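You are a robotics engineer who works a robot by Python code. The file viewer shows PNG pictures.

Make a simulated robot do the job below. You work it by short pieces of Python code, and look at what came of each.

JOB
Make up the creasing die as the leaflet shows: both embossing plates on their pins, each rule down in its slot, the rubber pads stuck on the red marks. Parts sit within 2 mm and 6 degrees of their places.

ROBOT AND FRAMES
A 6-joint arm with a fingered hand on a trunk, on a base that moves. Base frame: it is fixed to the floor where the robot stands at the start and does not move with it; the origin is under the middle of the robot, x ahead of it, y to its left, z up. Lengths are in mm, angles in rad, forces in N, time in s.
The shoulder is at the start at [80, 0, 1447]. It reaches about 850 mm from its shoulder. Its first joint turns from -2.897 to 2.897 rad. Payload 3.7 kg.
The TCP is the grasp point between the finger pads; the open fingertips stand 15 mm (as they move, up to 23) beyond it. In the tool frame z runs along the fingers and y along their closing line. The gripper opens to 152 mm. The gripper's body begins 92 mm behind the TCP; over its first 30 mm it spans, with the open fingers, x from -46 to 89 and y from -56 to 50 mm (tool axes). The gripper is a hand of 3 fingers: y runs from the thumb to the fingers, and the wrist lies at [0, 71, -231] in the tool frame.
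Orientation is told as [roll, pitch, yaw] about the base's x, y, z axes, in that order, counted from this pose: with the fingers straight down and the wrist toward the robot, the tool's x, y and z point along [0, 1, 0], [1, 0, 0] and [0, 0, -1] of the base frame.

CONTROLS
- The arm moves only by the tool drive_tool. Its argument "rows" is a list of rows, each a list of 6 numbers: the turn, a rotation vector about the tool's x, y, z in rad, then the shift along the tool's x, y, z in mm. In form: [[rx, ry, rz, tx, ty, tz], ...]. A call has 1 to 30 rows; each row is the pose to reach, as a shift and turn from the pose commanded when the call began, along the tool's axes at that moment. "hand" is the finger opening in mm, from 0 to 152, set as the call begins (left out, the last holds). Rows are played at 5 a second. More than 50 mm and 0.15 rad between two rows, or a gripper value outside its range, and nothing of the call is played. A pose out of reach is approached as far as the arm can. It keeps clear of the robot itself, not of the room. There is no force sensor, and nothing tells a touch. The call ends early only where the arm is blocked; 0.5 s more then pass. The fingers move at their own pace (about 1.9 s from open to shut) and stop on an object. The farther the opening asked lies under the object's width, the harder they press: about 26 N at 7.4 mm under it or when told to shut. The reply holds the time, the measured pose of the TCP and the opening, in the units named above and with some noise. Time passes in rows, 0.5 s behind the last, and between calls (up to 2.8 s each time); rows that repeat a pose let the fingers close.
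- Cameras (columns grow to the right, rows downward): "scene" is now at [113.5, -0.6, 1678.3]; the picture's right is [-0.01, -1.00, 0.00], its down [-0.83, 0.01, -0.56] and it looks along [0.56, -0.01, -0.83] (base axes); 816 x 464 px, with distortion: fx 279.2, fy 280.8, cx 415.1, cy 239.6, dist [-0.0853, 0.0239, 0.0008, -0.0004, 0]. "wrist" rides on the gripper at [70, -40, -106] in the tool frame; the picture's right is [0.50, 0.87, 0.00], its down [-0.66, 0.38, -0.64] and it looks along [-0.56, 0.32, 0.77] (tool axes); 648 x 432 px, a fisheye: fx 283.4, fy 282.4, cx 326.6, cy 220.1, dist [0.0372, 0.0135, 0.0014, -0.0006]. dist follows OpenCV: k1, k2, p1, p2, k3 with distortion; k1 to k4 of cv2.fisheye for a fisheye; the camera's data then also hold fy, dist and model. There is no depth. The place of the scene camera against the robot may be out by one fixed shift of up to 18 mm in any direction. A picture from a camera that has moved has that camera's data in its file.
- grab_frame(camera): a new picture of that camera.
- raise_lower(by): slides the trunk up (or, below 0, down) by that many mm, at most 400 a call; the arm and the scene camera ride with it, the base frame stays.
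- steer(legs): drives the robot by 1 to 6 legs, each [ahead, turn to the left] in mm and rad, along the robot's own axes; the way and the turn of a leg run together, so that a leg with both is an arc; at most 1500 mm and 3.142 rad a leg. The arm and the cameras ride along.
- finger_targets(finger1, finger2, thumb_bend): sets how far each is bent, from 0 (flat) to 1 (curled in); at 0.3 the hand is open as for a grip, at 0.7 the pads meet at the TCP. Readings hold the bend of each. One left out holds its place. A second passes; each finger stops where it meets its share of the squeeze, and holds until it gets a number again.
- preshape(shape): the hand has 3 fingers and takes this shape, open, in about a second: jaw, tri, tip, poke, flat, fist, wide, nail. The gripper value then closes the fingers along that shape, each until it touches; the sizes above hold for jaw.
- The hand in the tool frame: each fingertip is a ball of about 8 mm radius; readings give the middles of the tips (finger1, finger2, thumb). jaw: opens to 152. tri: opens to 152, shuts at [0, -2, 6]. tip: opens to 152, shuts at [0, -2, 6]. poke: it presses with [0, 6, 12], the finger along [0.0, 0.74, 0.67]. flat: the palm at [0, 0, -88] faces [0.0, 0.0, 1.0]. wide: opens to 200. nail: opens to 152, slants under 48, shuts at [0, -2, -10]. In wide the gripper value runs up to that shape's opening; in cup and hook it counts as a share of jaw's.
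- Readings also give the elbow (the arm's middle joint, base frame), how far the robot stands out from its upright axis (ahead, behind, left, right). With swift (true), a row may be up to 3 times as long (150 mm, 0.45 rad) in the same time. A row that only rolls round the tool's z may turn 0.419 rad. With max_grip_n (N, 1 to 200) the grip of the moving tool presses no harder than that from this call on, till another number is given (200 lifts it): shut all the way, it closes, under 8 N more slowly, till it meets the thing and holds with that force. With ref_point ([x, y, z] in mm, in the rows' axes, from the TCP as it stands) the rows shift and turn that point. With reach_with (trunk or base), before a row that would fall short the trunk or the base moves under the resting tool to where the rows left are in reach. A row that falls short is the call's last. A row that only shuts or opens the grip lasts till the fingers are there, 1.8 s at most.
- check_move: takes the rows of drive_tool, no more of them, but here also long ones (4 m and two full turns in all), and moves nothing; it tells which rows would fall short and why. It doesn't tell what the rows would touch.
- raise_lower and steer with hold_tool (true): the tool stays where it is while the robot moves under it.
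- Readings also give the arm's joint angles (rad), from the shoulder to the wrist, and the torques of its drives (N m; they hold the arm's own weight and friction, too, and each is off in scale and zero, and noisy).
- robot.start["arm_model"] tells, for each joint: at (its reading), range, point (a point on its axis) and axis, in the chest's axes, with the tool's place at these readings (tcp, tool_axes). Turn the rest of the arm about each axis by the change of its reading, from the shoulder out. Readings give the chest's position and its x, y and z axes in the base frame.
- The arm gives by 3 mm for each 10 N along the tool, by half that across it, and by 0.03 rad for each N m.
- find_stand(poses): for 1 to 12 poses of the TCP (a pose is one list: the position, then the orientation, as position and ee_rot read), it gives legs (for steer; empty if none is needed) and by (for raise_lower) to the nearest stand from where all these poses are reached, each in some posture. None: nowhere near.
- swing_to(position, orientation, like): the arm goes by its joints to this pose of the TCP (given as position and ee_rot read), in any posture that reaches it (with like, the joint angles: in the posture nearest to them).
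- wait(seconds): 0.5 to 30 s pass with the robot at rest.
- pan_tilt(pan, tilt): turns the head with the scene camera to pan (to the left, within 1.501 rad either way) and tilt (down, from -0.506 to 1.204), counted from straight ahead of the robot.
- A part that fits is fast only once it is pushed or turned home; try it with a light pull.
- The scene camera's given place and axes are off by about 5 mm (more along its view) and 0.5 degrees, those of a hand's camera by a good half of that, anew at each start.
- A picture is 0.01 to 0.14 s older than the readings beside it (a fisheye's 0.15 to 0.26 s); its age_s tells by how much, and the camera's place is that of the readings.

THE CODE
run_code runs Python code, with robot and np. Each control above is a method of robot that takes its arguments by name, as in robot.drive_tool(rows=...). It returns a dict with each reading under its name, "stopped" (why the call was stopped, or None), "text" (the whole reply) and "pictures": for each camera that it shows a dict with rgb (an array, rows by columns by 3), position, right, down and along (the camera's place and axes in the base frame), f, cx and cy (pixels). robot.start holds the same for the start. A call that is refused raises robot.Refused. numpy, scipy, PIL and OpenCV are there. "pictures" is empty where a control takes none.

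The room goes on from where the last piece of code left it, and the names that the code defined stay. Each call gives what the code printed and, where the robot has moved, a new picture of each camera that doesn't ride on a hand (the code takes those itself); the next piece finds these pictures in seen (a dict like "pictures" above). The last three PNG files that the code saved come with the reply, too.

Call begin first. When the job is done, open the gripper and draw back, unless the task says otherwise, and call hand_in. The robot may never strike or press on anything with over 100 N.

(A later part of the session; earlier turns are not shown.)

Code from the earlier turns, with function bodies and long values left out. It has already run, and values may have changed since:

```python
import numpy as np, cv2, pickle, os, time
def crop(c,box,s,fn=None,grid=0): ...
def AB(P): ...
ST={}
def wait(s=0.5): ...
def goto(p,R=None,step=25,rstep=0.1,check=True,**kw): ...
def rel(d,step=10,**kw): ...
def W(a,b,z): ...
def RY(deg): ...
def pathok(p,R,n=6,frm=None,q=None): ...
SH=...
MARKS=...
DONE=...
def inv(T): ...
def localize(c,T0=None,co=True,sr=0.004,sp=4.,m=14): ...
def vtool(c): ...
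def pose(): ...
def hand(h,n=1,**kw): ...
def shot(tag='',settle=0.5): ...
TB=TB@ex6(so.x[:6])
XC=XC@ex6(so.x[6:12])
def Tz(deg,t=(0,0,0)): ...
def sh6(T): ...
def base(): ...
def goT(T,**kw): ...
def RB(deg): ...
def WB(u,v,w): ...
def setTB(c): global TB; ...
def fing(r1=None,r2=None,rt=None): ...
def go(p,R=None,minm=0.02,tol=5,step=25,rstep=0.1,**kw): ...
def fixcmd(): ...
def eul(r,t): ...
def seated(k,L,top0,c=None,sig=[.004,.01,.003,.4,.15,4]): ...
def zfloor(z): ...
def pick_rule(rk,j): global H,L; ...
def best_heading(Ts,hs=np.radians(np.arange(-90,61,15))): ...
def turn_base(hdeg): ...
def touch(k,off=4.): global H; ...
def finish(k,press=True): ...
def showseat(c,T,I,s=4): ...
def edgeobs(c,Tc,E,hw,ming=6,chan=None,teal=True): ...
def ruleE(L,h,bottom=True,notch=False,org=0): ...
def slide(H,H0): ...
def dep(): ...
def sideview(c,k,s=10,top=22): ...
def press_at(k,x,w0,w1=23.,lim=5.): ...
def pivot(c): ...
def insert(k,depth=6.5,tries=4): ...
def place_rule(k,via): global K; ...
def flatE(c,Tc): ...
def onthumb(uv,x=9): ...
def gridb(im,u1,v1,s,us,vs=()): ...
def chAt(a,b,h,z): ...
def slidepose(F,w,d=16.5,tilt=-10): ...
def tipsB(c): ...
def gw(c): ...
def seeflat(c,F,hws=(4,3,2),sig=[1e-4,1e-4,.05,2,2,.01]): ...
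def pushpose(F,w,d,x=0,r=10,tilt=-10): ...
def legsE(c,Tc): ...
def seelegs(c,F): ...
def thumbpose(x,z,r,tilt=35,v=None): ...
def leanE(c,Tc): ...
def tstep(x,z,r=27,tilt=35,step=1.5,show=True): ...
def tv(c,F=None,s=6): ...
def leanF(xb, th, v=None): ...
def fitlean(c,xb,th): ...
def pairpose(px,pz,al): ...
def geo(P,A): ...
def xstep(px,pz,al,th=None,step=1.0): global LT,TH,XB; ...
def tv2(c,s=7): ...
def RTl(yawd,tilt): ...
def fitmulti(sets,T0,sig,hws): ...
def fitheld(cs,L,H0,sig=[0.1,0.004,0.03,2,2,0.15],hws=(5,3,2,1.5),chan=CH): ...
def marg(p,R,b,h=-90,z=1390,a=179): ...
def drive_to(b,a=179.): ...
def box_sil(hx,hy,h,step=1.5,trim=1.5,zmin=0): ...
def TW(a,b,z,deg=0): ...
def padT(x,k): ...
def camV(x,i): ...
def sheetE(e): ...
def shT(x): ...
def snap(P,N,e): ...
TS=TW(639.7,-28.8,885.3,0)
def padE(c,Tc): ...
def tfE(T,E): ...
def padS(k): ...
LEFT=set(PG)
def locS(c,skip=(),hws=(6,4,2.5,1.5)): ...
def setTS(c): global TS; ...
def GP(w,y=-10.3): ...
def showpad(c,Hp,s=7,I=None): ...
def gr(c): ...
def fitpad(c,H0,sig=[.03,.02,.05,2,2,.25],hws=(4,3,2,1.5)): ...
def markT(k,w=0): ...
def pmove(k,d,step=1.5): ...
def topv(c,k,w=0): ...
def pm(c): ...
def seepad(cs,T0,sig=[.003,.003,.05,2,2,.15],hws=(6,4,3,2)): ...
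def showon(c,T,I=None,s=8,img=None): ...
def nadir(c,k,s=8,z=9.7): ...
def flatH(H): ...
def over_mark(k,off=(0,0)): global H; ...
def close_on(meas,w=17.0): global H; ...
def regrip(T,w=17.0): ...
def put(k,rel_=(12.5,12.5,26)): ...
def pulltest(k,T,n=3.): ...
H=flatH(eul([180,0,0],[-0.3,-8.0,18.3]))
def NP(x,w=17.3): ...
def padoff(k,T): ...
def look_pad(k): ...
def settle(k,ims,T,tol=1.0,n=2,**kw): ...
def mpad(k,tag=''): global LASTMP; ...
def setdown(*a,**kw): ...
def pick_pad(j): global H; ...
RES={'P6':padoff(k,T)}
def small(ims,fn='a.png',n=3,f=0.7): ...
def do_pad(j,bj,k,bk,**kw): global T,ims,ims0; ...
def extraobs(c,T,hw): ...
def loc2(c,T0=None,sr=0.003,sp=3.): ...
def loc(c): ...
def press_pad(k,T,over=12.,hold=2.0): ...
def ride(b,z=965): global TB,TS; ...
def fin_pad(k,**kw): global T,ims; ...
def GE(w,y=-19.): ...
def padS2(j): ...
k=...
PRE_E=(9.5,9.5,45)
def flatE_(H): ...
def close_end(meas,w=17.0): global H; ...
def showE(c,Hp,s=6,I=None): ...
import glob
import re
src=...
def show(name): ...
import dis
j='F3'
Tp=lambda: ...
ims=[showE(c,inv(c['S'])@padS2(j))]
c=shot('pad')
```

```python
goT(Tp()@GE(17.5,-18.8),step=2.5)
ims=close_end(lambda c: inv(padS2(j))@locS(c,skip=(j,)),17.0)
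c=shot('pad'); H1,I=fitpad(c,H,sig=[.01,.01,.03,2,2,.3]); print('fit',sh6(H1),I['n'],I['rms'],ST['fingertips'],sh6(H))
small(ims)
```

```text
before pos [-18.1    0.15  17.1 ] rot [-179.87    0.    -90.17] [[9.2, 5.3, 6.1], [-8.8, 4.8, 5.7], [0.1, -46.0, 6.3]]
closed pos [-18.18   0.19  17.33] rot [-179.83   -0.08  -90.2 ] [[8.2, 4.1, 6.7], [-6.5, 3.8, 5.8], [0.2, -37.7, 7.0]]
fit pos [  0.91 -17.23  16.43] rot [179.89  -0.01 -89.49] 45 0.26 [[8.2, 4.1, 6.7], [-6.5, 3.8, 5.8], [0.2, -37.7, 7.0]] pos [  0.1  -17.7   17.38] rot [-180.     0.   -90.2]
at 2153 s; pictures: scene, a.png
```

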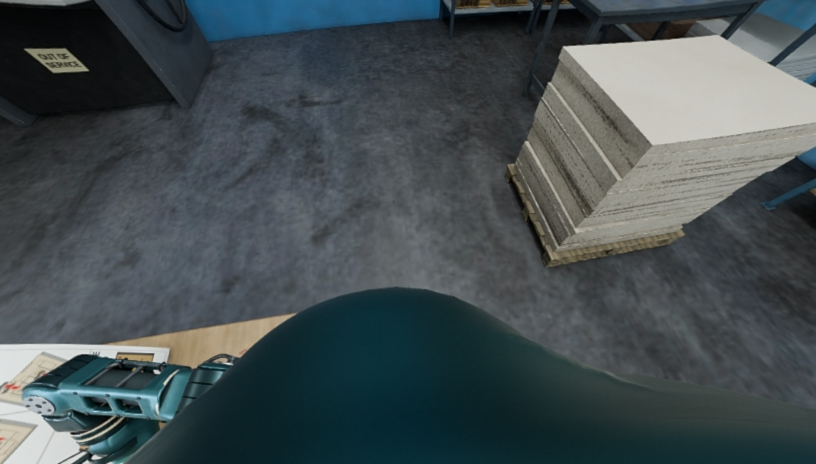

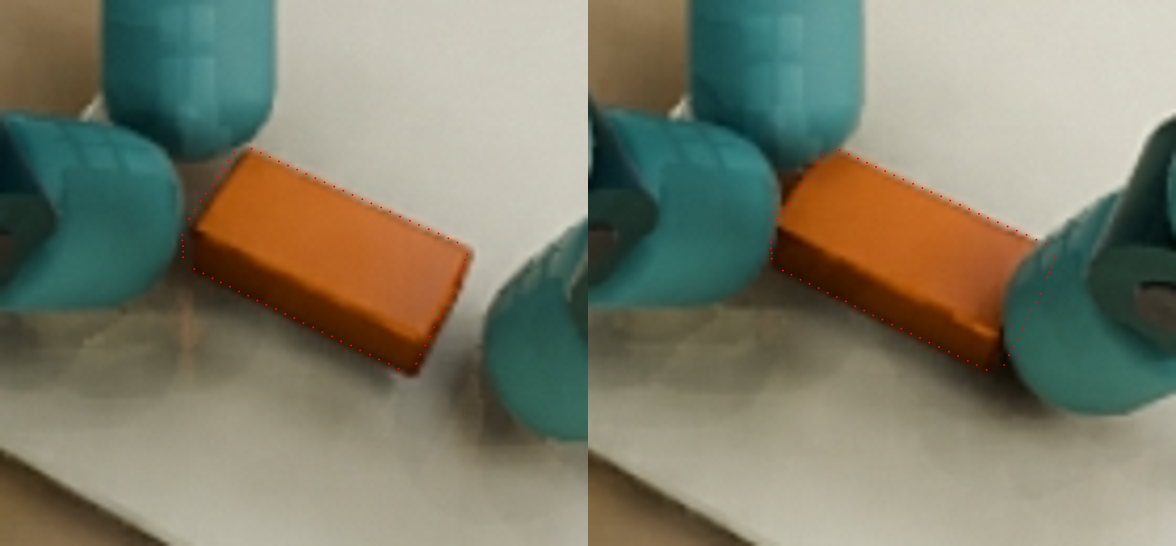

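```python
rel([0,0,5],step=1.5); c=shot('pad'); H1,I=fitpad(c,H,sig=[.05,.05,.03,2,2,.3]); print('free',sh6(H1),I['n'],I['rms'],ST['fingertips']); ims=[showE(c,H1,I=I)]
rel([0,0,9],step=3); c=shot('pad'); H1,I=fitpad(c,H,sig=[.05,.05,.03,2,2,.3]); print('free',sh6(H1),I['n'],I['rms'],ST['fingertips']); ims.append(showE(c,H1,I=I))
small(ims)
```

```text
free pos [  1.54 -17.3   16.68] rot [179.32   2.54 -90.13] 43 0.98 [[7.5, 5.0, 6.3], [-6.5, 3.8, 5.8], [0.2, -37.7, 7.0]]
free pos [  1.05 -17.04  16.58] rot [179.29   0.01 -90.29] 44 0.33 [[7.5, 5.0, 6.3], [-6.5, 3.8, 5.8], [0.2, -37.7, 7.0]]
at 2156 s; pictures: scene, a.png
```

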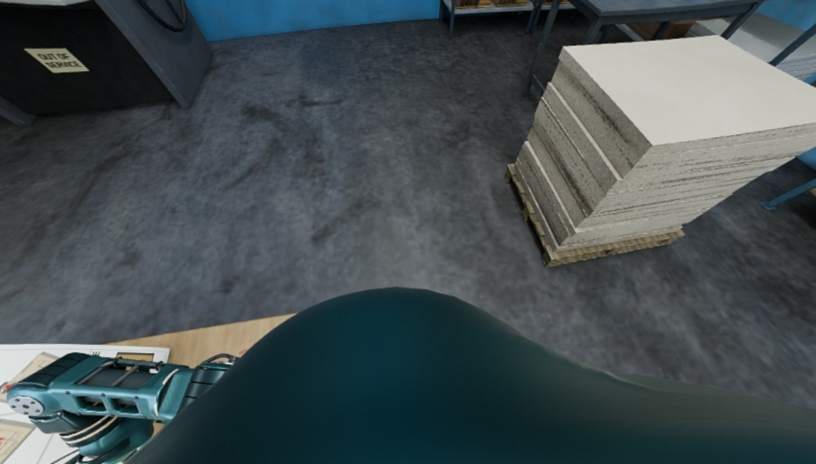

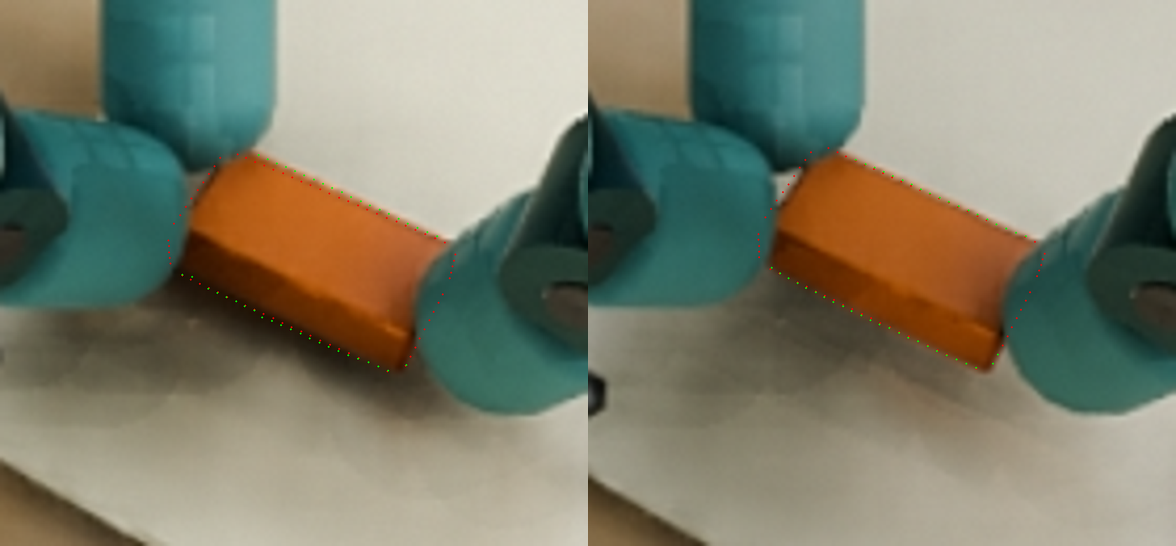

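```python
open('lib24.py','w').write('''
def over_markE(k,off=(0,0)):
    global H
    goT(TB@markT(k,30)@inv(H),step=12); c=shot('over'); loc(c); setTB(c)
    H2,I2=fitpad(c,H,sig=[.05,.05,.03,2,2,.5]); print('free fit',sh6(H2),I2['n'],I2['rms'])
    H1,I=fitpad(c,H,sig=[.01,.01,.02,2,2,.2]); print('in hand',sh6(H1),I['n'],I['rms'],I['out'],c['st']['fingertips'],c['fit'])
    assert I['n']>18 and I['rms']<0.5 and np.linalg.norm(H1[:3,3]-H[:3,3])<2.5
    H=flatE_(H1); im=showE(c,H,I=I)
    return c,im
def downE(k,off=(0,0)):
    goT(TB@markT(k,14)@inv(H),step=5); c,P,E,a,d=mpad(k,'hover'); setTB(c)
    goT(TB@markT(k,2.5)@Tz(0,(off[0],off[1],0))@inv(H),step=3)
def look_pad(k):
    u,v,o=MARKS[k]; R=RB(180)
    go(WB(u,v,44)+R@np.array([-57,30,0]),R,step=12); c=shot('chk'); loc(c); T,s=nadir(c,k,z=10.7)
    print(k,'sits at',s,c['fit']); return c,T
''')
exec(open('lib24.py').read())
LEFT.discard('F3'); H=flatE_(H1); H[2,3]=16.8; print(sh6(H))
goT(Tp()@GE(70,-18.8),step=10)
p,R=pose(); go(np.r_[p[:2],965],step=10)
a_,b_=AB(pose()[0])[:2]; go(W(620,b_,965),step=12)
ride(520); print(base(),ST['fingertips'])
k='P3'; goT(TB@markT(k,50)@inv(H),step=12); c=shot('over'); loc(c); print(c['fit']); setTB(c)
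crop(c,(0,0,648,432),2.5,'a.png')
```

```text
pos [  1.05 -17.04  16.8 ] rot [-180.      0.    -90.29]
Traceback (most recent call last):
  File "code186", line 23, in <module>
    a_,b_=AB(pose()[0])[:2]; go(W(620,b_,965),step=12)
    ^^^^^
ValueError: not enough values to unpack (expected 2, got 1)
at 2158 s; pictures: scene
```

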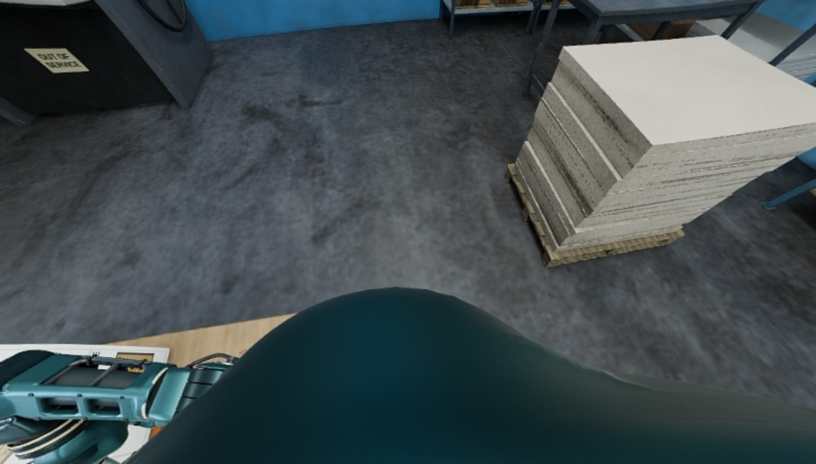

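```python
ab=np.ravel(AB(pose()[0])); print(ab)
go(W(620,ab[1],965),step=12)
ride(520); print(base(),ST['fingertips'])
k='P3'; goT(TB@markT(k,50)@inv(H),step=12); c=shot('over'); loc(c); print(c['fit']); setTB(c)
crop(c,(0,0,648,432),2.5,'a.png')
```

```text
[ 697.2 -166.4  965. ]
Traceback (most recent call last):
  File "code187", line 3, in <module>
    go(W(620,ab[1],965),step=12)
    ~~^^^^^^^^^^^^^^^^^^^^^^^^^^
Exception: path (np.False_, np.float64(0.0), np.float64(1.13), array([-1.285,  0.521,  0.   ,  1.452,  0.77 , -2.007,  1.652]))
at 2158 s; pictures: none, as the robot has not moved
```

```python
print(pathok(W(590,base()[1]-270,965),RY(-165),6))
ride(520); print(base(),ST['fingertips'])
k='P3'; goT(TB@markT(k,50)@inv(H),step=12); c=shot('over'); loc(c); print(c['fit']); setTB(c)
crop(c,(0,0,648,432),2.5,'a.png')
```

```text
(np.True_, np.float64(0.13), np.float64(1.23), array([-1.001,  0.368,  0.   ,  1.78 ,  0.489, -1.621,  2.482]))
base [176.4   510.2    -1.548]
(176.3, 510.6, -1.5475609277681) [[7.5, 5.0, 6.3], [-6.5, 3.8, 5.8], [0.2, -37.7, 7.0]]
(190, 0.06, 0.0)
at 2167 s; pictures: scene, a.png
```

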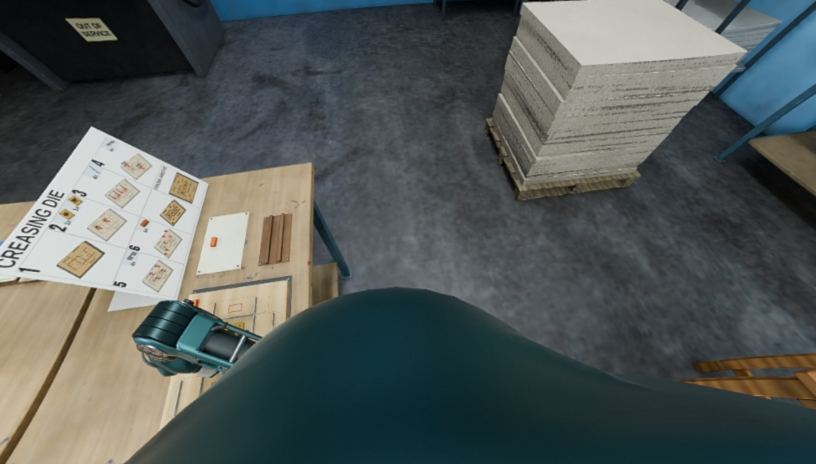

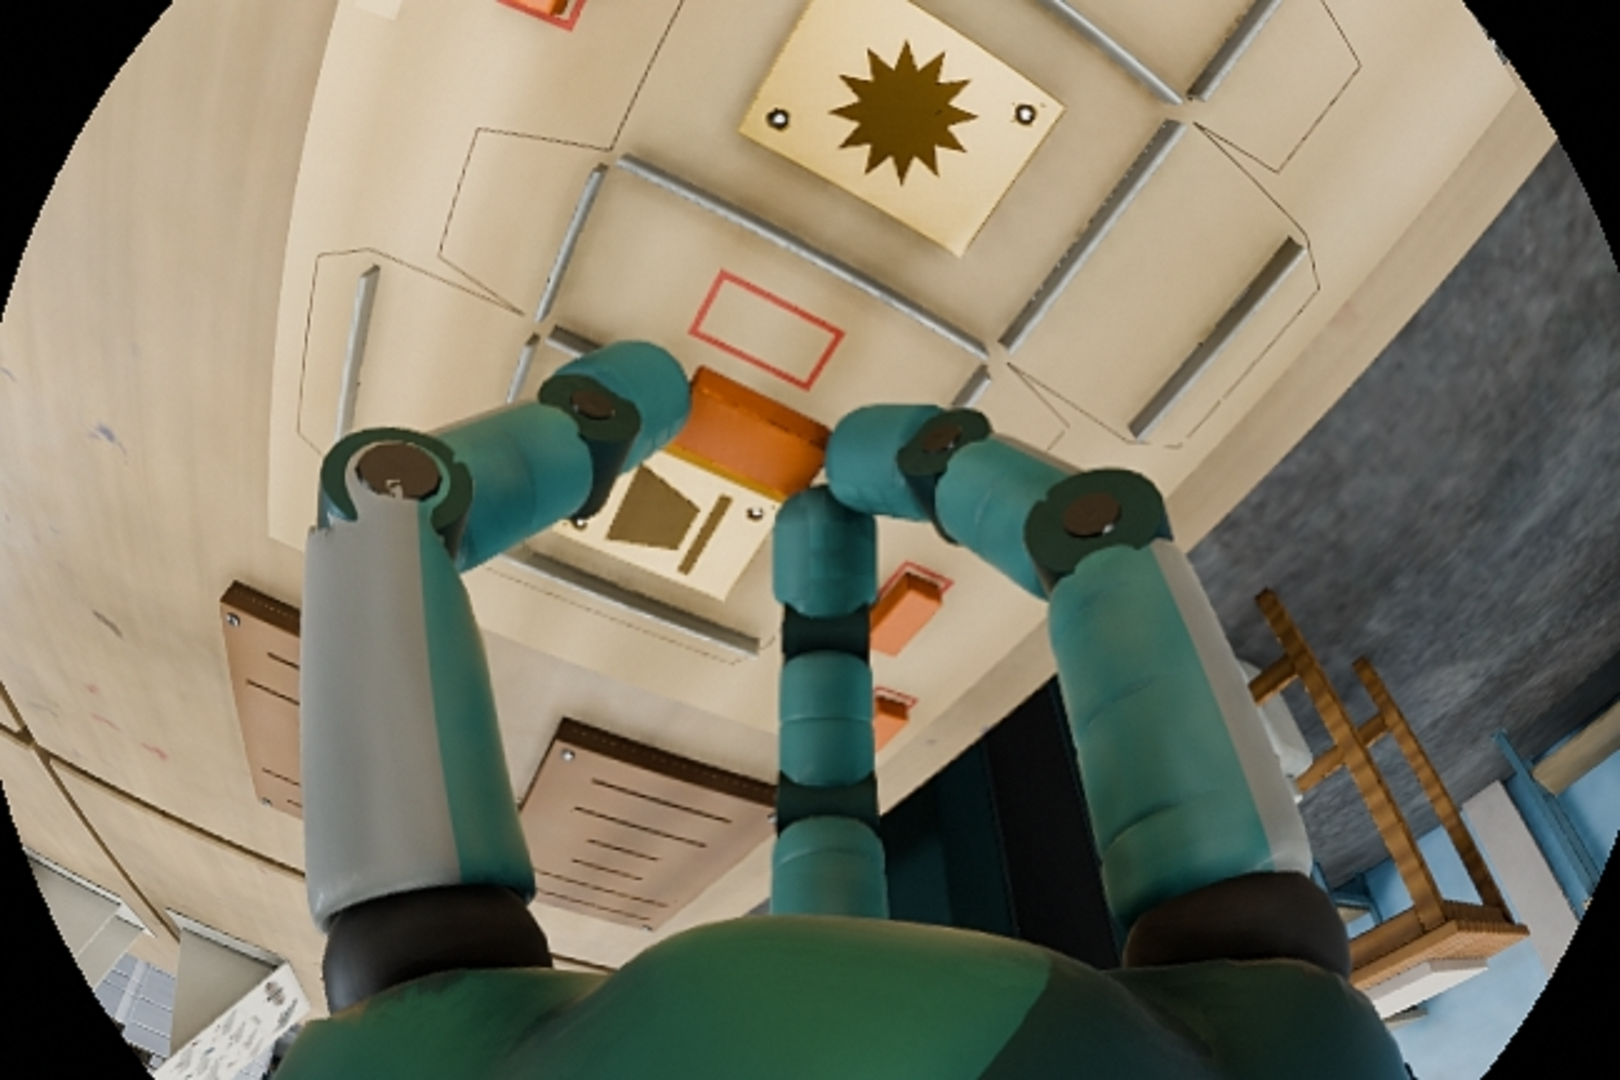

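```python
c,im=over_markE(k); ims=[im]
goT(TB@markT(k,14)@inv(H),step=5); c,P,E,a,d=mpad(k,'hover'); setTB(c)
H1,I=fitpad(c,H,sig=[.01,.01,.02,2,2,.2]); print('in hand',sh6(H1),I['n'],I['rms'],I['out']); ims.append(showE(c,H1,I=I))
small(ims)
```

```text
free fit pos [  2.18 -17.33  14.82] rot [179.17   1.75 -87.63] 44 0.5
in hand pos [  1.24 -17.11  16.5 ] rot [179.86  -0.16 -88.1 ] 42 0.88 0.21 [[7.5, 5.0, 6.3], [-6.5, 3.8, 5.8], [0.2, -37.7, 7.0]] (175, 0.06, 0.0)
Traceback (most recent call last):
  File "code189", line 2, in <module>
    c,im=over_markE(k); ims=[im]
         ~~~~~~~~~~^^^
AssertionError
at 2168 s; pictures: scene
```

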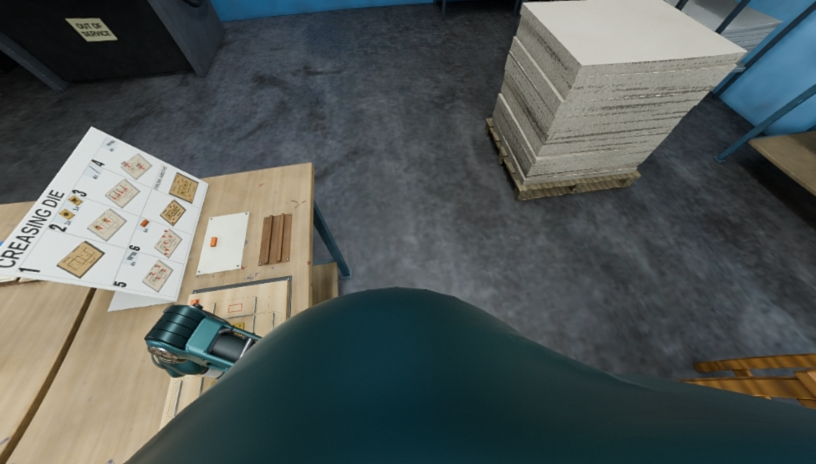

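```python
c=SH[-1]; H1,I=fitpad(c,H,sig=[.01,.01,.02,2,2,.2])
small([showE(c,H1,I=I),showE(c,H),showE(SH[-2],H)])
```

```text
at 2168 s; pictures: a.png
```

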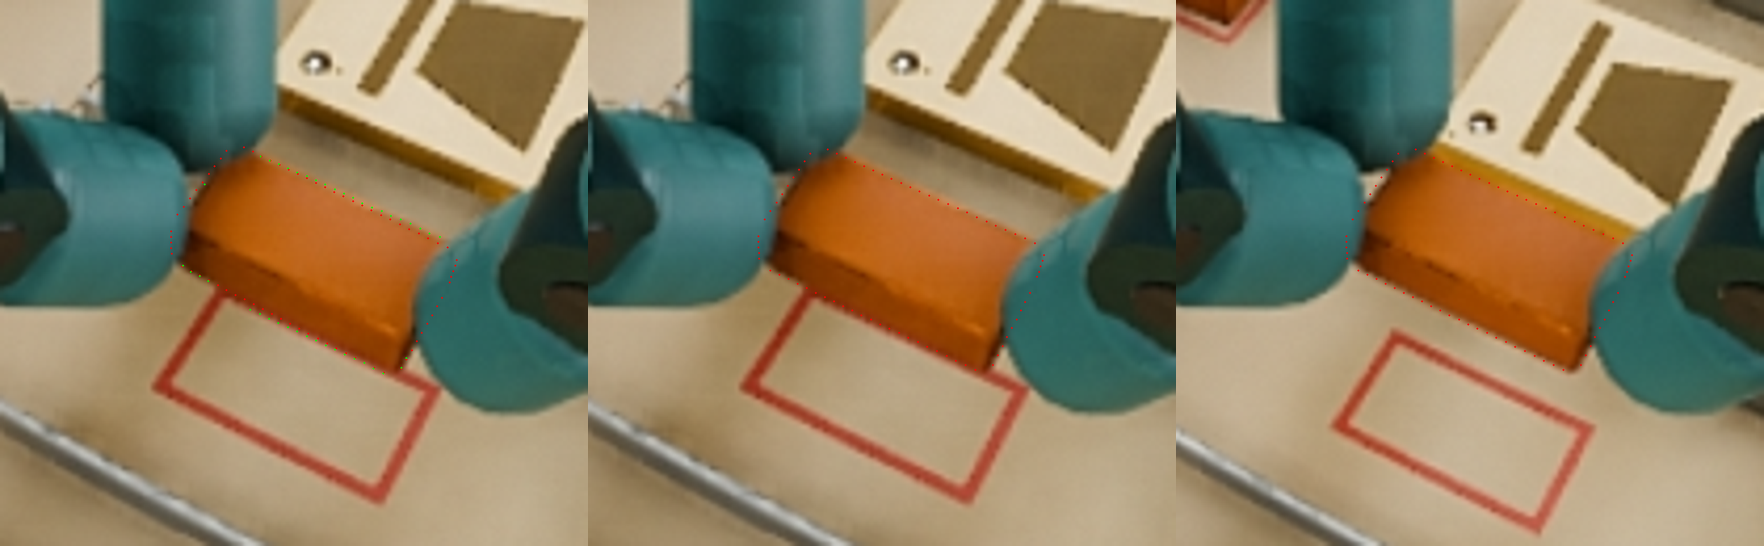

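```python
ims=[]
goT(TB@markT(k,22)@inv(H),step=5); c,P,E,a,d=mpad(k,'hover'); setTB(c)
H1,I=fitpad(c,H,sig=[.01,.01,.02,2,2,.2]); print('in hand',sh6(H1),I['n'],I['rms'],I['out']); ims.append(showE(c,H1,I=I))
goT(TB@markT(k,14)@inv(H),step=5); c,P,E,a,d=mpad(k,'hover'); setTB(c)
H2,I=fitpad(c,H,sig=[.01,.01,.02,2,2,.2]); print('in hand',sh6(H2),I['n'],I['rms'],I['out']); ims.append(showE(c,H2,I=I))
small(ims)
```

```text
909 hover along 0.52 across 0.02 w 21.97 (cmd 22.00) [-0.1  0.  -0. ] (161, 0.06) [10.75  5.33]
in hand pos [  0.87 -16.99  16.69] rot [179.94   0.08 -89.95] 36 0.22 0.31
910 hover along 0.14 across 0.14 w 13.69 (cmd 14.00) [-0.1  0.1 -0. ] (144, 0.04) [10.1   5.32]
in hand pos [  0.88 -16.97  16.84] rot [179.99  -0.03 -89.89] 24 0.09 0.0
at 2171 s; pictures: scene, a.png
```

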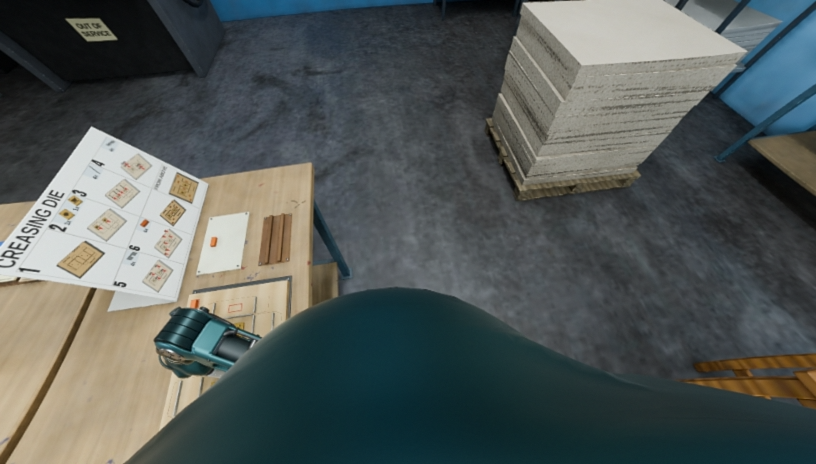

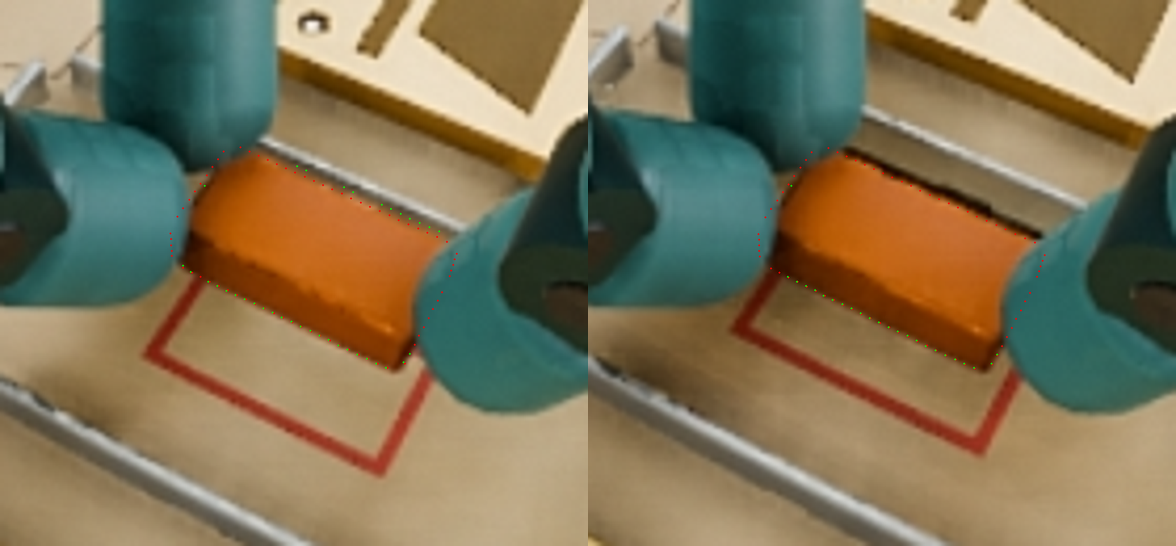

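```python
H=flatE_(H2); H[2,3]=16.8; OFFE=(0.0,0.0)
goT(TB@markT(k,6)@inv(H),step=3); c,P,E,a,d=mpad(k,'hover'); setTB(c)
goT(TB@markT(k,2.5)@inv(H),step=2)
c,E,ok=setdown(k,OFFE); print(ok, ST['fingertips'])
H1,I=fitpad(c,H,sig=[.01,.01,.02,2,2,.2]); print('in hand',sh6(H1),I['n'],I['rms'],I['out'])
small([showE(c,inv(vtool(c))@markT(k))])
```

```text
911 hover along -0.69 across -0.78 w 6.31 (cmd 6.00) [-0.1  0.  -0.4] (142, 0.06) [10.7   5.35]
912 start along -0.10 across 0.18 w 2.62 (cmd 2.50) [-0.1  0.1  0.1] (139, 0.05) [10.11  5.16]
916 down along -0.08 across 0.06 w 1.13 (cmd -2.27) [-0.1 -0.3  0.1] (145, 0.05) [7.39 2.93]
True [[7.5, 5.0, 6.3], [-6.5, 3.8, 5.8], [0.2, -37.7, 7.0]]
in hand pos [  0.3  -16.71  16.43] rot [179.91   0.09 -89.68] 42 0.39 0.1
at 2178 s; pictures: scene, a.png
```

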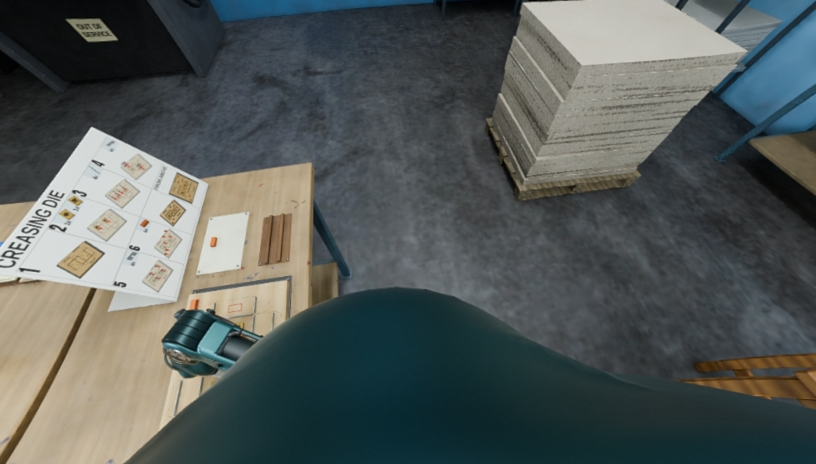

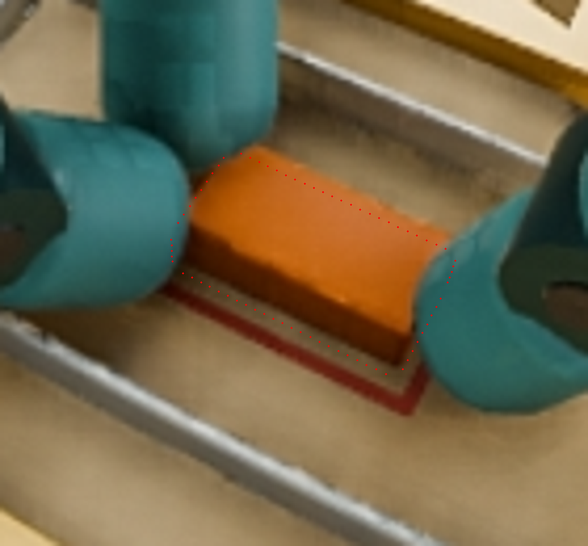

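```python
Hc=inv(vtool(c))@markT(k); H3,I=fitpad(c,Hc,sig=[.003,.003,.03,3,3,.02],hws=(6,4,3,2,1.5)); print(sh6(H3),I['n'],I['rms'],I['out'],'on mark',sh6(inv(Hc)@H3))
for c_ in SH[-5:]:
    print(c_['i'],sh6(inv(markT(k))@vtool(c_)),(inv(TB)@c_['cmd'])[2,3].round(2),np.array(c_['st']['joint torques'])[[1,3]])
small([showE(c,H3,I=I)]+[showE(c_,H) for c_ in SH[-4:-2]])
```

```text
pos [ -0.43 -16.55  17.92] rot [-179.86   -0.32  -89.85] 41 0.24 0.34 on mark pos [-0.5   1.37  0.  ] rot [-0.01 -0.01  0.02]
912 pos [-17.06   1.04  19.43] rot [179.93  -0.11 -89.81] 19.3 [10.11  5.16]
913 pos [-17.08   1.06  19.05] rot [-179.99   -0.12  -89.82] 18.1 [9.36 4.56]
914 pos [-17.13   1.02  18.7 ] rot [-179.88   -0.13  -89.82] 16.9 [8.8  4.12]
915 pos [-17.12   0.99  18.19] rot [-179.77   -0.14  -89.83] 15.7 [7.77 3.38]
916 pos [-17.15   0.93  17.83] rot [-179.67   -0.15  -89.83] 14.53 [7.39 2.93]
at 2178 s; pictures: a.png
```

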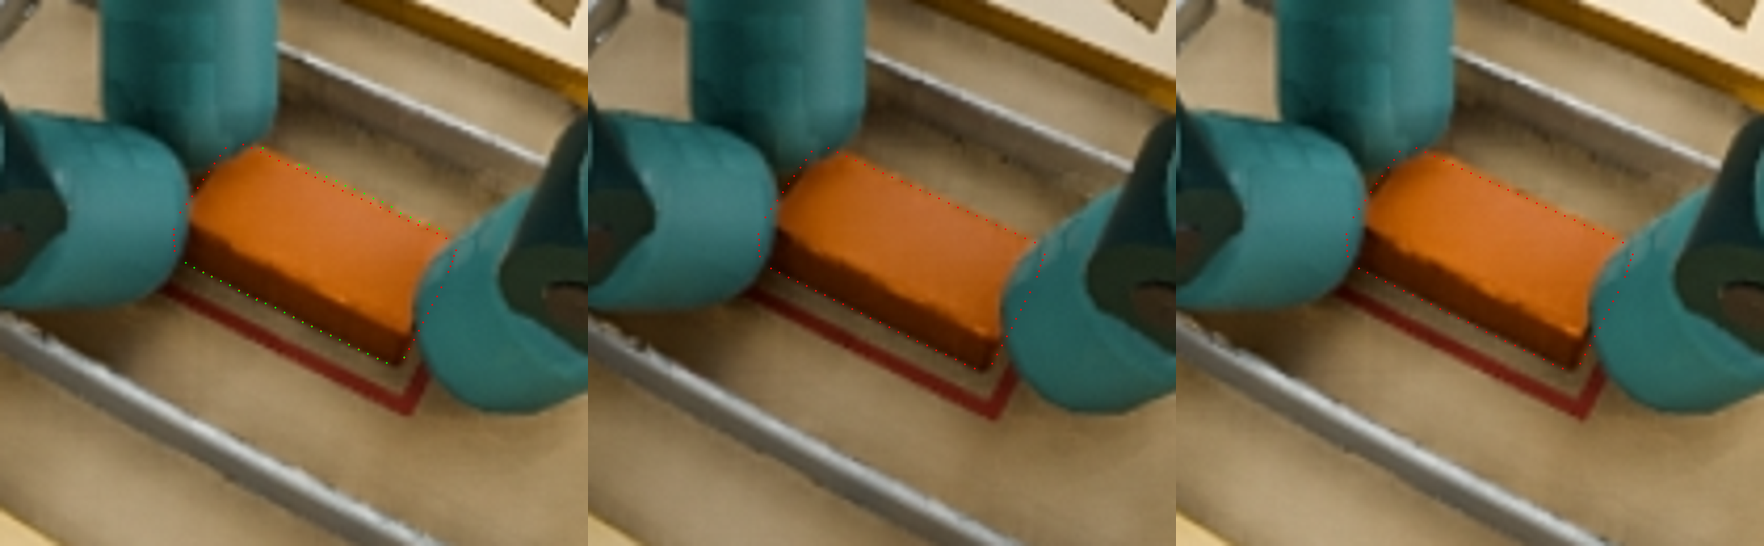

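```python
def onboard(k,tag=''):
    c=shot('ob'); loc(c); V=vtool(c); Hc=inv(V)@markT(k)
    Hp=Hc@Tz(0,(ONB[0],ONB[1],0)); H3,I=fitpad(c,Hp,sig=[.003,.003,.03,3,3,.02],hws=(5,4,3,2,1.5)); E=inv(Hc)@H3; ONB[:]=E[:2,3]
    cw=(inv(TB)@c['cmd'])[2,3]; Vm=inv(markT(k))@V
    print(c['i'],tag,'pad along %.2f across %.2f yaw %.1f'%(E[0,3],E[1,3],np.degrees(np.arctan2(E[1,0],E[0,0]))),I['n'],I['rms'],'| tool',Vm[:3,3].round(2),'cmd w %.2f'%cw,np.array(c['st']['joint torques'])[[1,3]],c['fit'][:2])
    return c,E,H3,I,Vm[2,3],cw
ONB=np.array([-0.5,1.37])
pmove(k,[0,0,3.2],step=1.2); c,E,H3,I,w_,cw=onboard(k,'unloaded'); ims=[showE(c,H3,I=I)]
pmove(k,[-0.8*E[0,3],-0.9*E[1,3],0.2],step=0.7); c,E,H3,I,w_,cw=onboard(k,'shifted'); ims.append(showE(c,H3,I=I))
small(ims)
```

```text
917 unloaded pad along -0.55 across 1.37 yaw 0.2 43 0.25 | tool [-17.19   0.99  18.72] cmd w 17.73 [9.27 4.32] (135, 0.04)
918 shifted pad along -0.51 across 1.34 yaw 0.0 41 0.22 | tool [-16.97   0.62  18.71] cmd w 17.93 [9.95 4.49] (142, 0.05)
at 2180 s; pictures: scene, a.png
```

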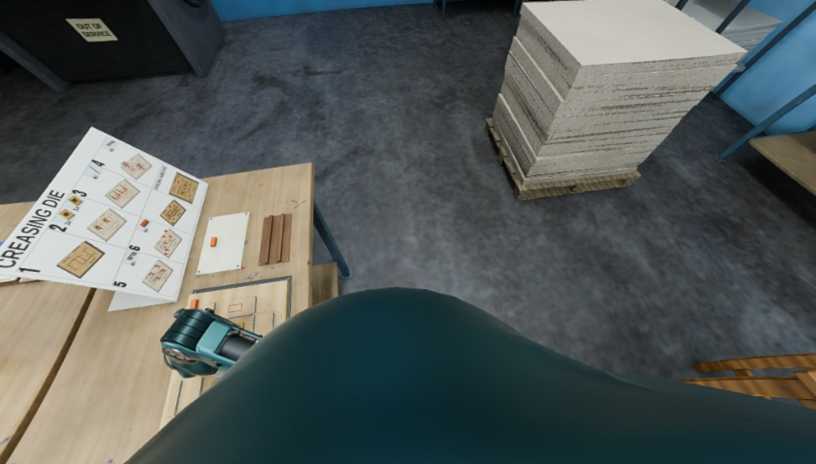

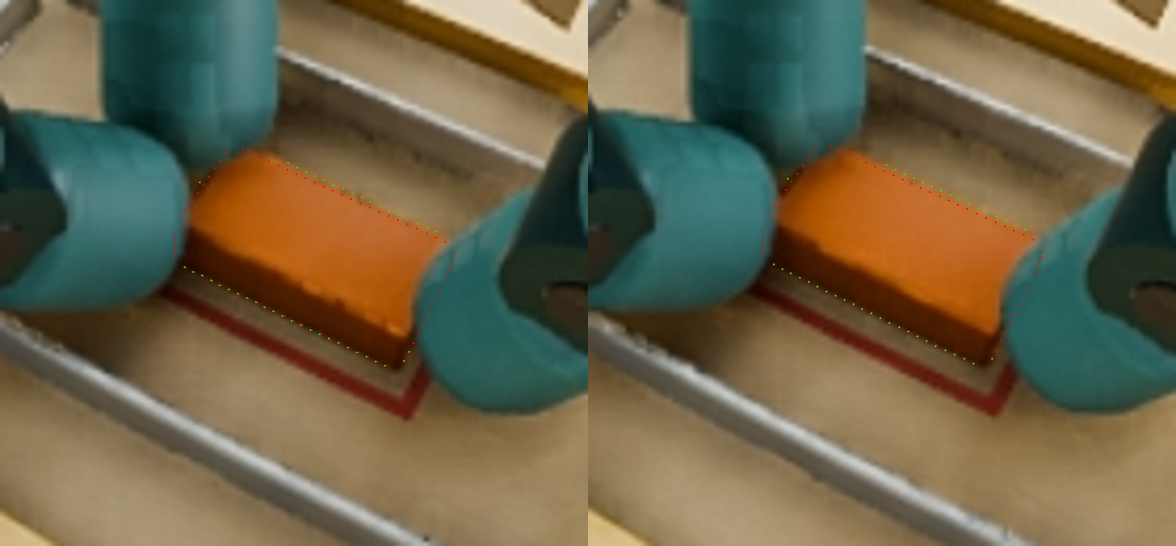

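```python
pmove(k,[0,0,1.6],step=0.8); c,E,H3,I,w_,cw=onboard(k,'up'); ims=[showE(c,H3,I=I)]
pmove(k,[0,0,1.2],step=0.8); c,E,H3,I,w_,cw=onboard(k,'up'); ims.append(showE(c,H3,I=I))
small(ims)
```

```text
919 up pad along -0.65 across 1.36 yaw 0.3 43 0.33 | tool [-16.68   0.75  19.35] cmd w 19.53 [11.57  5.5 ] (142, 0.04)
920 up pad along 0.34 across 1.64 yaw -0.2 25 0.06 | tool [-15.93   0.65  20.75] cmd w 20.73 [10.38  5.26] (141, 0.04)
at 2182 s; pictures: scene, a.png
```

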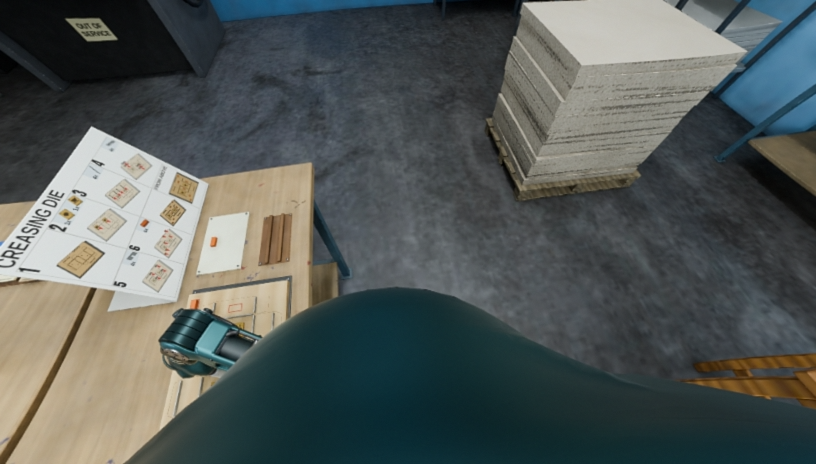

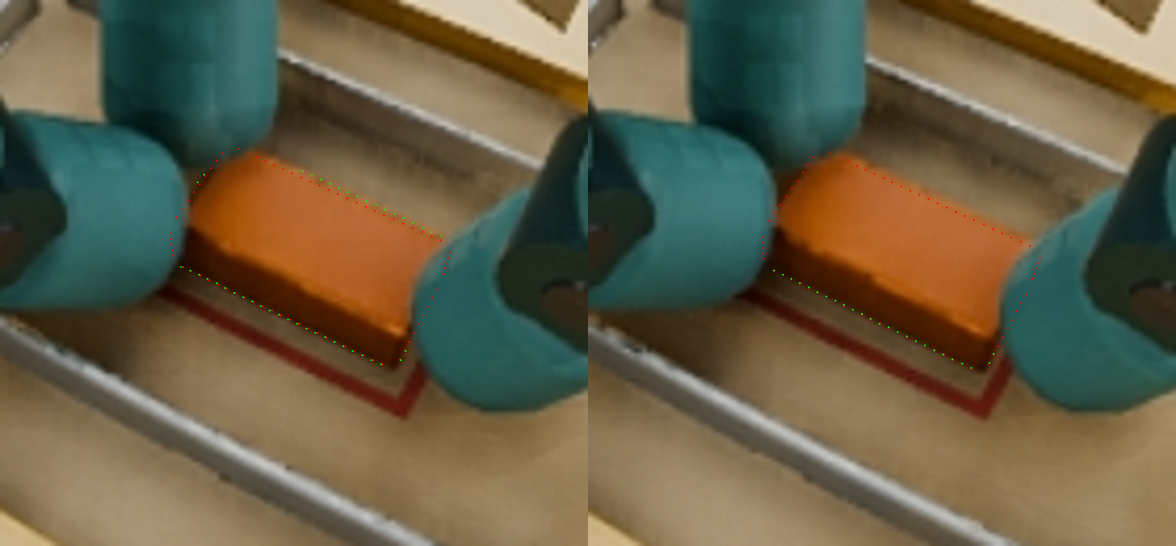

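```python
H[:3,3]=[-0.35,-16.55,19.3]; H=flatE_(H); print(sh6(H))
for i in range(5):
    c,P,E,a,d=mpad(k,'trim')
    if max(abs(E[0,3]),abs(E[1,3]))<0.35: break
    pmove(k,[-0.7*E[0,3],-0.7*E[1,3],0.5*(1.6-E[2,3])])
c,E,ok=setdown(k,(0,0)); print(ok)
ONB[:]=0; c,E,H3,I,w_,cw=onboard(k,'down'); small([showE(c,H3,I=I)])
```

```text
pos [ -0.35 -16.55  19.3 ] rot [180.     0.   -89.89]
921 trim along 0.50 across 1.03 w 1.36 (cmd 1.43) [-0.1  0.   0.1] (139, 0.05) [10.45  5.27]
922 trim along 0.45 across 0.04 w 1.15 (cmd 1.55) [-0.1  0.1  0.1] (144, 0.05) [10.59  5.33]
923 trim along -0.40 across 0.18 w 2.16 (cmd 1.78) [-0.1  0.   0.1] (140, 0.05) [10.57  5.25]
924 trim along 0.66 across -0.85 w 1.85 (cmd 1.49) [-0.1  0.1  0.1] (144, 0.05) [10.31  5.43]
925 trim along -0.64 across -0.58 w 1.83 (cmd 1.37) [-0.1  0.   0.1] (140, 0.04) [10.62  5.25]
926 start along -0.35 across 0.50 w 1.73 (cmd 1.25) [-0.1  0.1  0.1] (142, 0.04) [10.42  5.3 ]
928 down along -0.10 across 0.43 w 0.11 (cmd -0.45) [-0.1  0.   0.1] (139, 0.05) [10.45  5.07]
True
929 down pad along -0.22 across 0.55 yaw -0.3 43 0.29 | tool [-16.65   0.07  19.47] cmd w 18.85 [10.29  5.21] (140, 0.04)
at 2190 s; pictures: scene, a.png
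```

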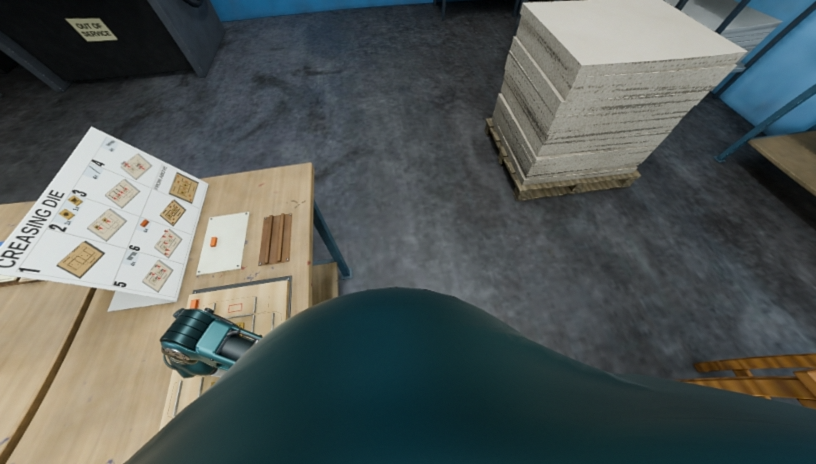

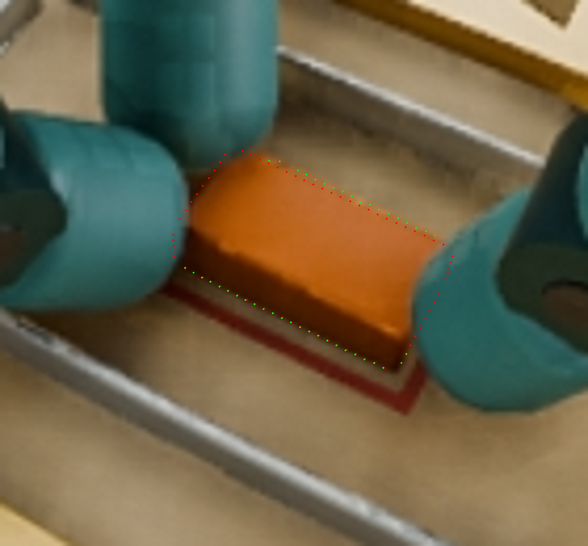

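```python
fing(10.5,10.5,45); wait(0.8); c,E,H3,I,w_,cw=onboard(k,'released'); print(ST['fingertips']); ims=[showE(c,H3,I=I)]
rel([0,0,22],step=3); c,T=look_pad(k); ims.append(topv(c,k)); print(padoff(k,T)); small(ims)
```

```text
930 released pad along -0.18 across 0.54 yaw -0.2 58 0.37 | tool [-16.61   0.06  19.33] cmd w 18.85 [10.46  5.3 ] (147, 0.04)
[[10.7, 5.7, 5.6], [-10.6, 5.6, 5.0], [-0.1, -46.8, 6.5]]
P3 sits at along -0.17 across 0.74 yaw -0.9 size 29.0 x 13.2 rms 0.23 (157, 0.05, 0.0)
(np.float64(0.7569325474890374), np.float64(0.8971996762434037))
at 2197 s; pictures: scene, a.png
```

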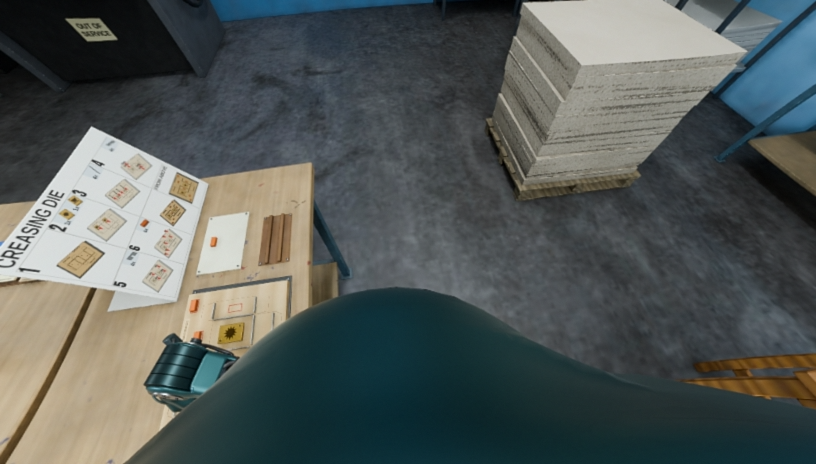

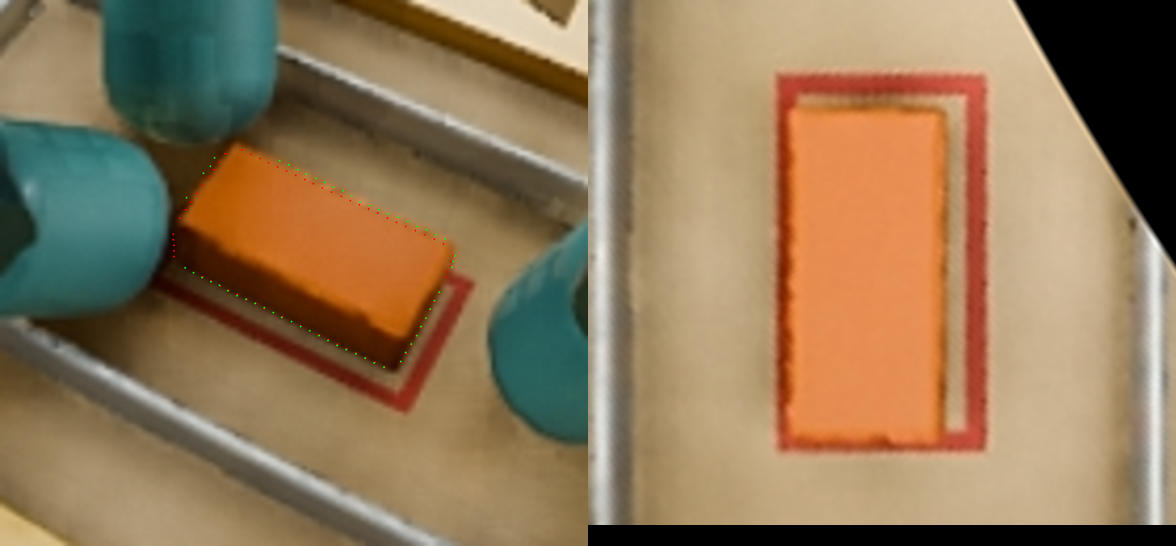

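```python
open('lib25.py','w').write('''
def press_padE(k,T,over=12.,hold=2.0):
    G=lambda w: TB@T@GE(w,-0.5)
    goT(G(42),step=10); hand(0,max_grip_n=10); c=shot('pp'); loc(c); setTB(c)
    goT(G(30),step=4); c=shot('pp'); loc(c); P=inv(T)@vtool(c); t0=np.array(c['st']['joint torques'])[[1,3]]; print(P[:3,3].round(1),ST['fingertips'])
    if max(abs(P[0,3]+0.5),abs(P[1,3]))>0.6: setTB(c); goT(G(29),step=2)
    for w in (26,26.4-over/2,26.4-over):
        Tg=G(w); r=goto(Tg[:3,3],Tg[:3,:3],step=1.2)
        c=shot('pp'); localize(c,T0=T@GE(26.3,-0.5)@XC,m=5); P=inv(T)@vtool(c); print(' press cmd %.1f'%w,P[:3,3].round(1),np.array(c['st']['joint torques'])[[1,3]]-t0)
        if r['stopped'] or P[2,3]<23.5: break
    im=showE(c,inv(P)); wait(hold)
    if r['stopped']: fixcmd()
    goto(G(28)[:3,3],G(28)[:3,:3],step=2); goT(G(42),step=6); hand(30); return im
''')
exec(open('lib25.py').read())
im=press_padE(k,T); c,T=look_pad(k); print(padoff(k,T)); small([im,topv(c,k)])
```

```text
[-0.6 -0.6 31.2] [[5.8, 2.8, 7.4], [-5.7, 2.8, 7.1], [0.5, -7.3, 5.8]]
 press cmd 26.0 [-0.9  0.4 26.6] [-0.59 -0.39]
reading is 6.1 mm off the command
 press cmd 20.4 [-1.   0.3 26.4] [-3.97 -3.5 ]
reading is 11.9 mm off the command
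 press cmd 14.4 [-1.1  0.3 26.2] [-7.72 -6.48]
P3 sits at along -0.16 across 0.72 yaw -1.2 size 29.1 x 13.2 rms 0.11 (152, 0.07, 0.0)
(np.float64(0.7337973723212159), np.float64(1.195041958218226))
at 2217 s; pictures: scene, a.png
```

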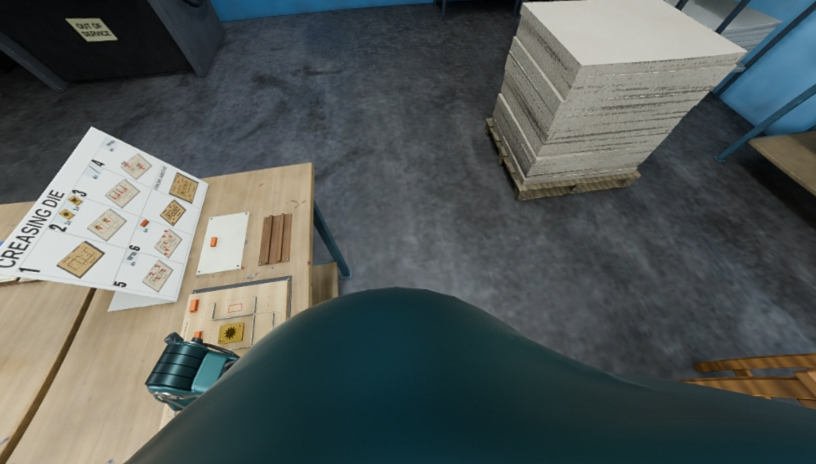

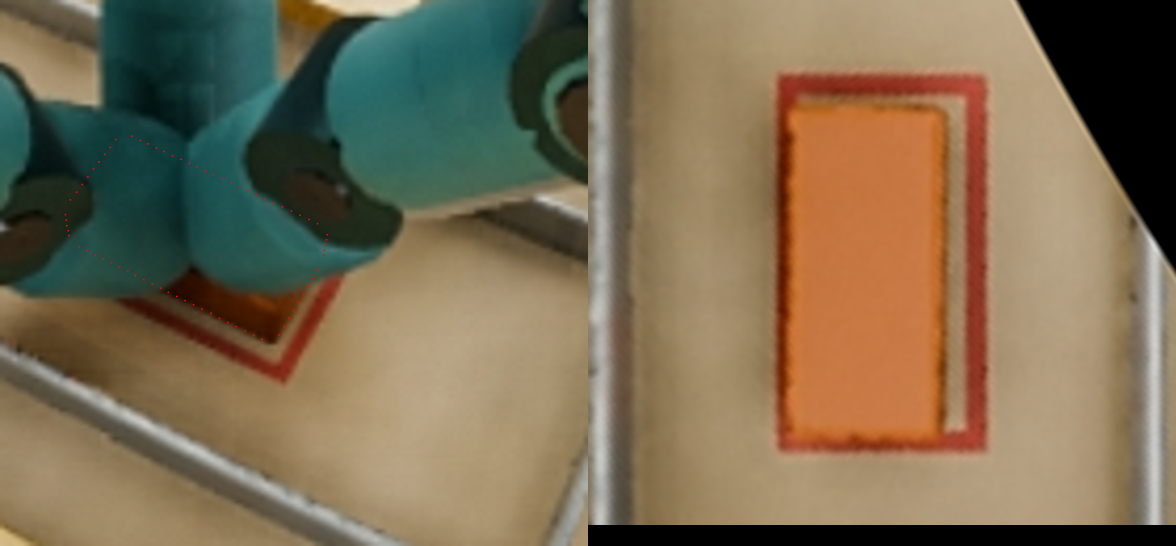

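```python
RES['P3']=padoff(k,T); DONE.add('P3')
ride(25); print(base())
j='F2'; Tp=lambda: TS@padS2(j)
for w_ in (80,55,17):
    T_0=Tp()@GE(w_,-18.8); print(pathok(T_0[:3,3],T_0[:3,:3],6)[:3])
goT(Tp()@GE(75,-18.8),step=15,max_grip_n=5); fing(*PRE_E); wait(1.0); c=shot('pad'); locS(c,hws=(10,6,4,2.5,1.5)); print(c['sfit'],sh6(inv(padS2(j))@c['S']),ST['fingertips'])
small([showE(c,inv(c['S'])@padS2(j))]); crop(c,(0,0,648,432),2,'b.png')
```

```text
base [186.1    27.5    -1.555]
(185.3, 26.6, -1.5546545818298556)
(np.True_, np.float64(0.09), np.float64(1.05))
(np.True_, np.float64(0.16), np.float64(0.97))
(np.True_, np.float64(0.27), np.float64(0.81))
([119, 49], 0.2, 0.0) pos [-19.56   1.44  74.99] rot [179.91  -0.26 -89.96] [[9.0, 5.6, 6.2], [-8.9, 4.7, 6.5], [0.0, -45.7, 5.7]]
at 2230 s; pictures: scene, a.png, b.png
```

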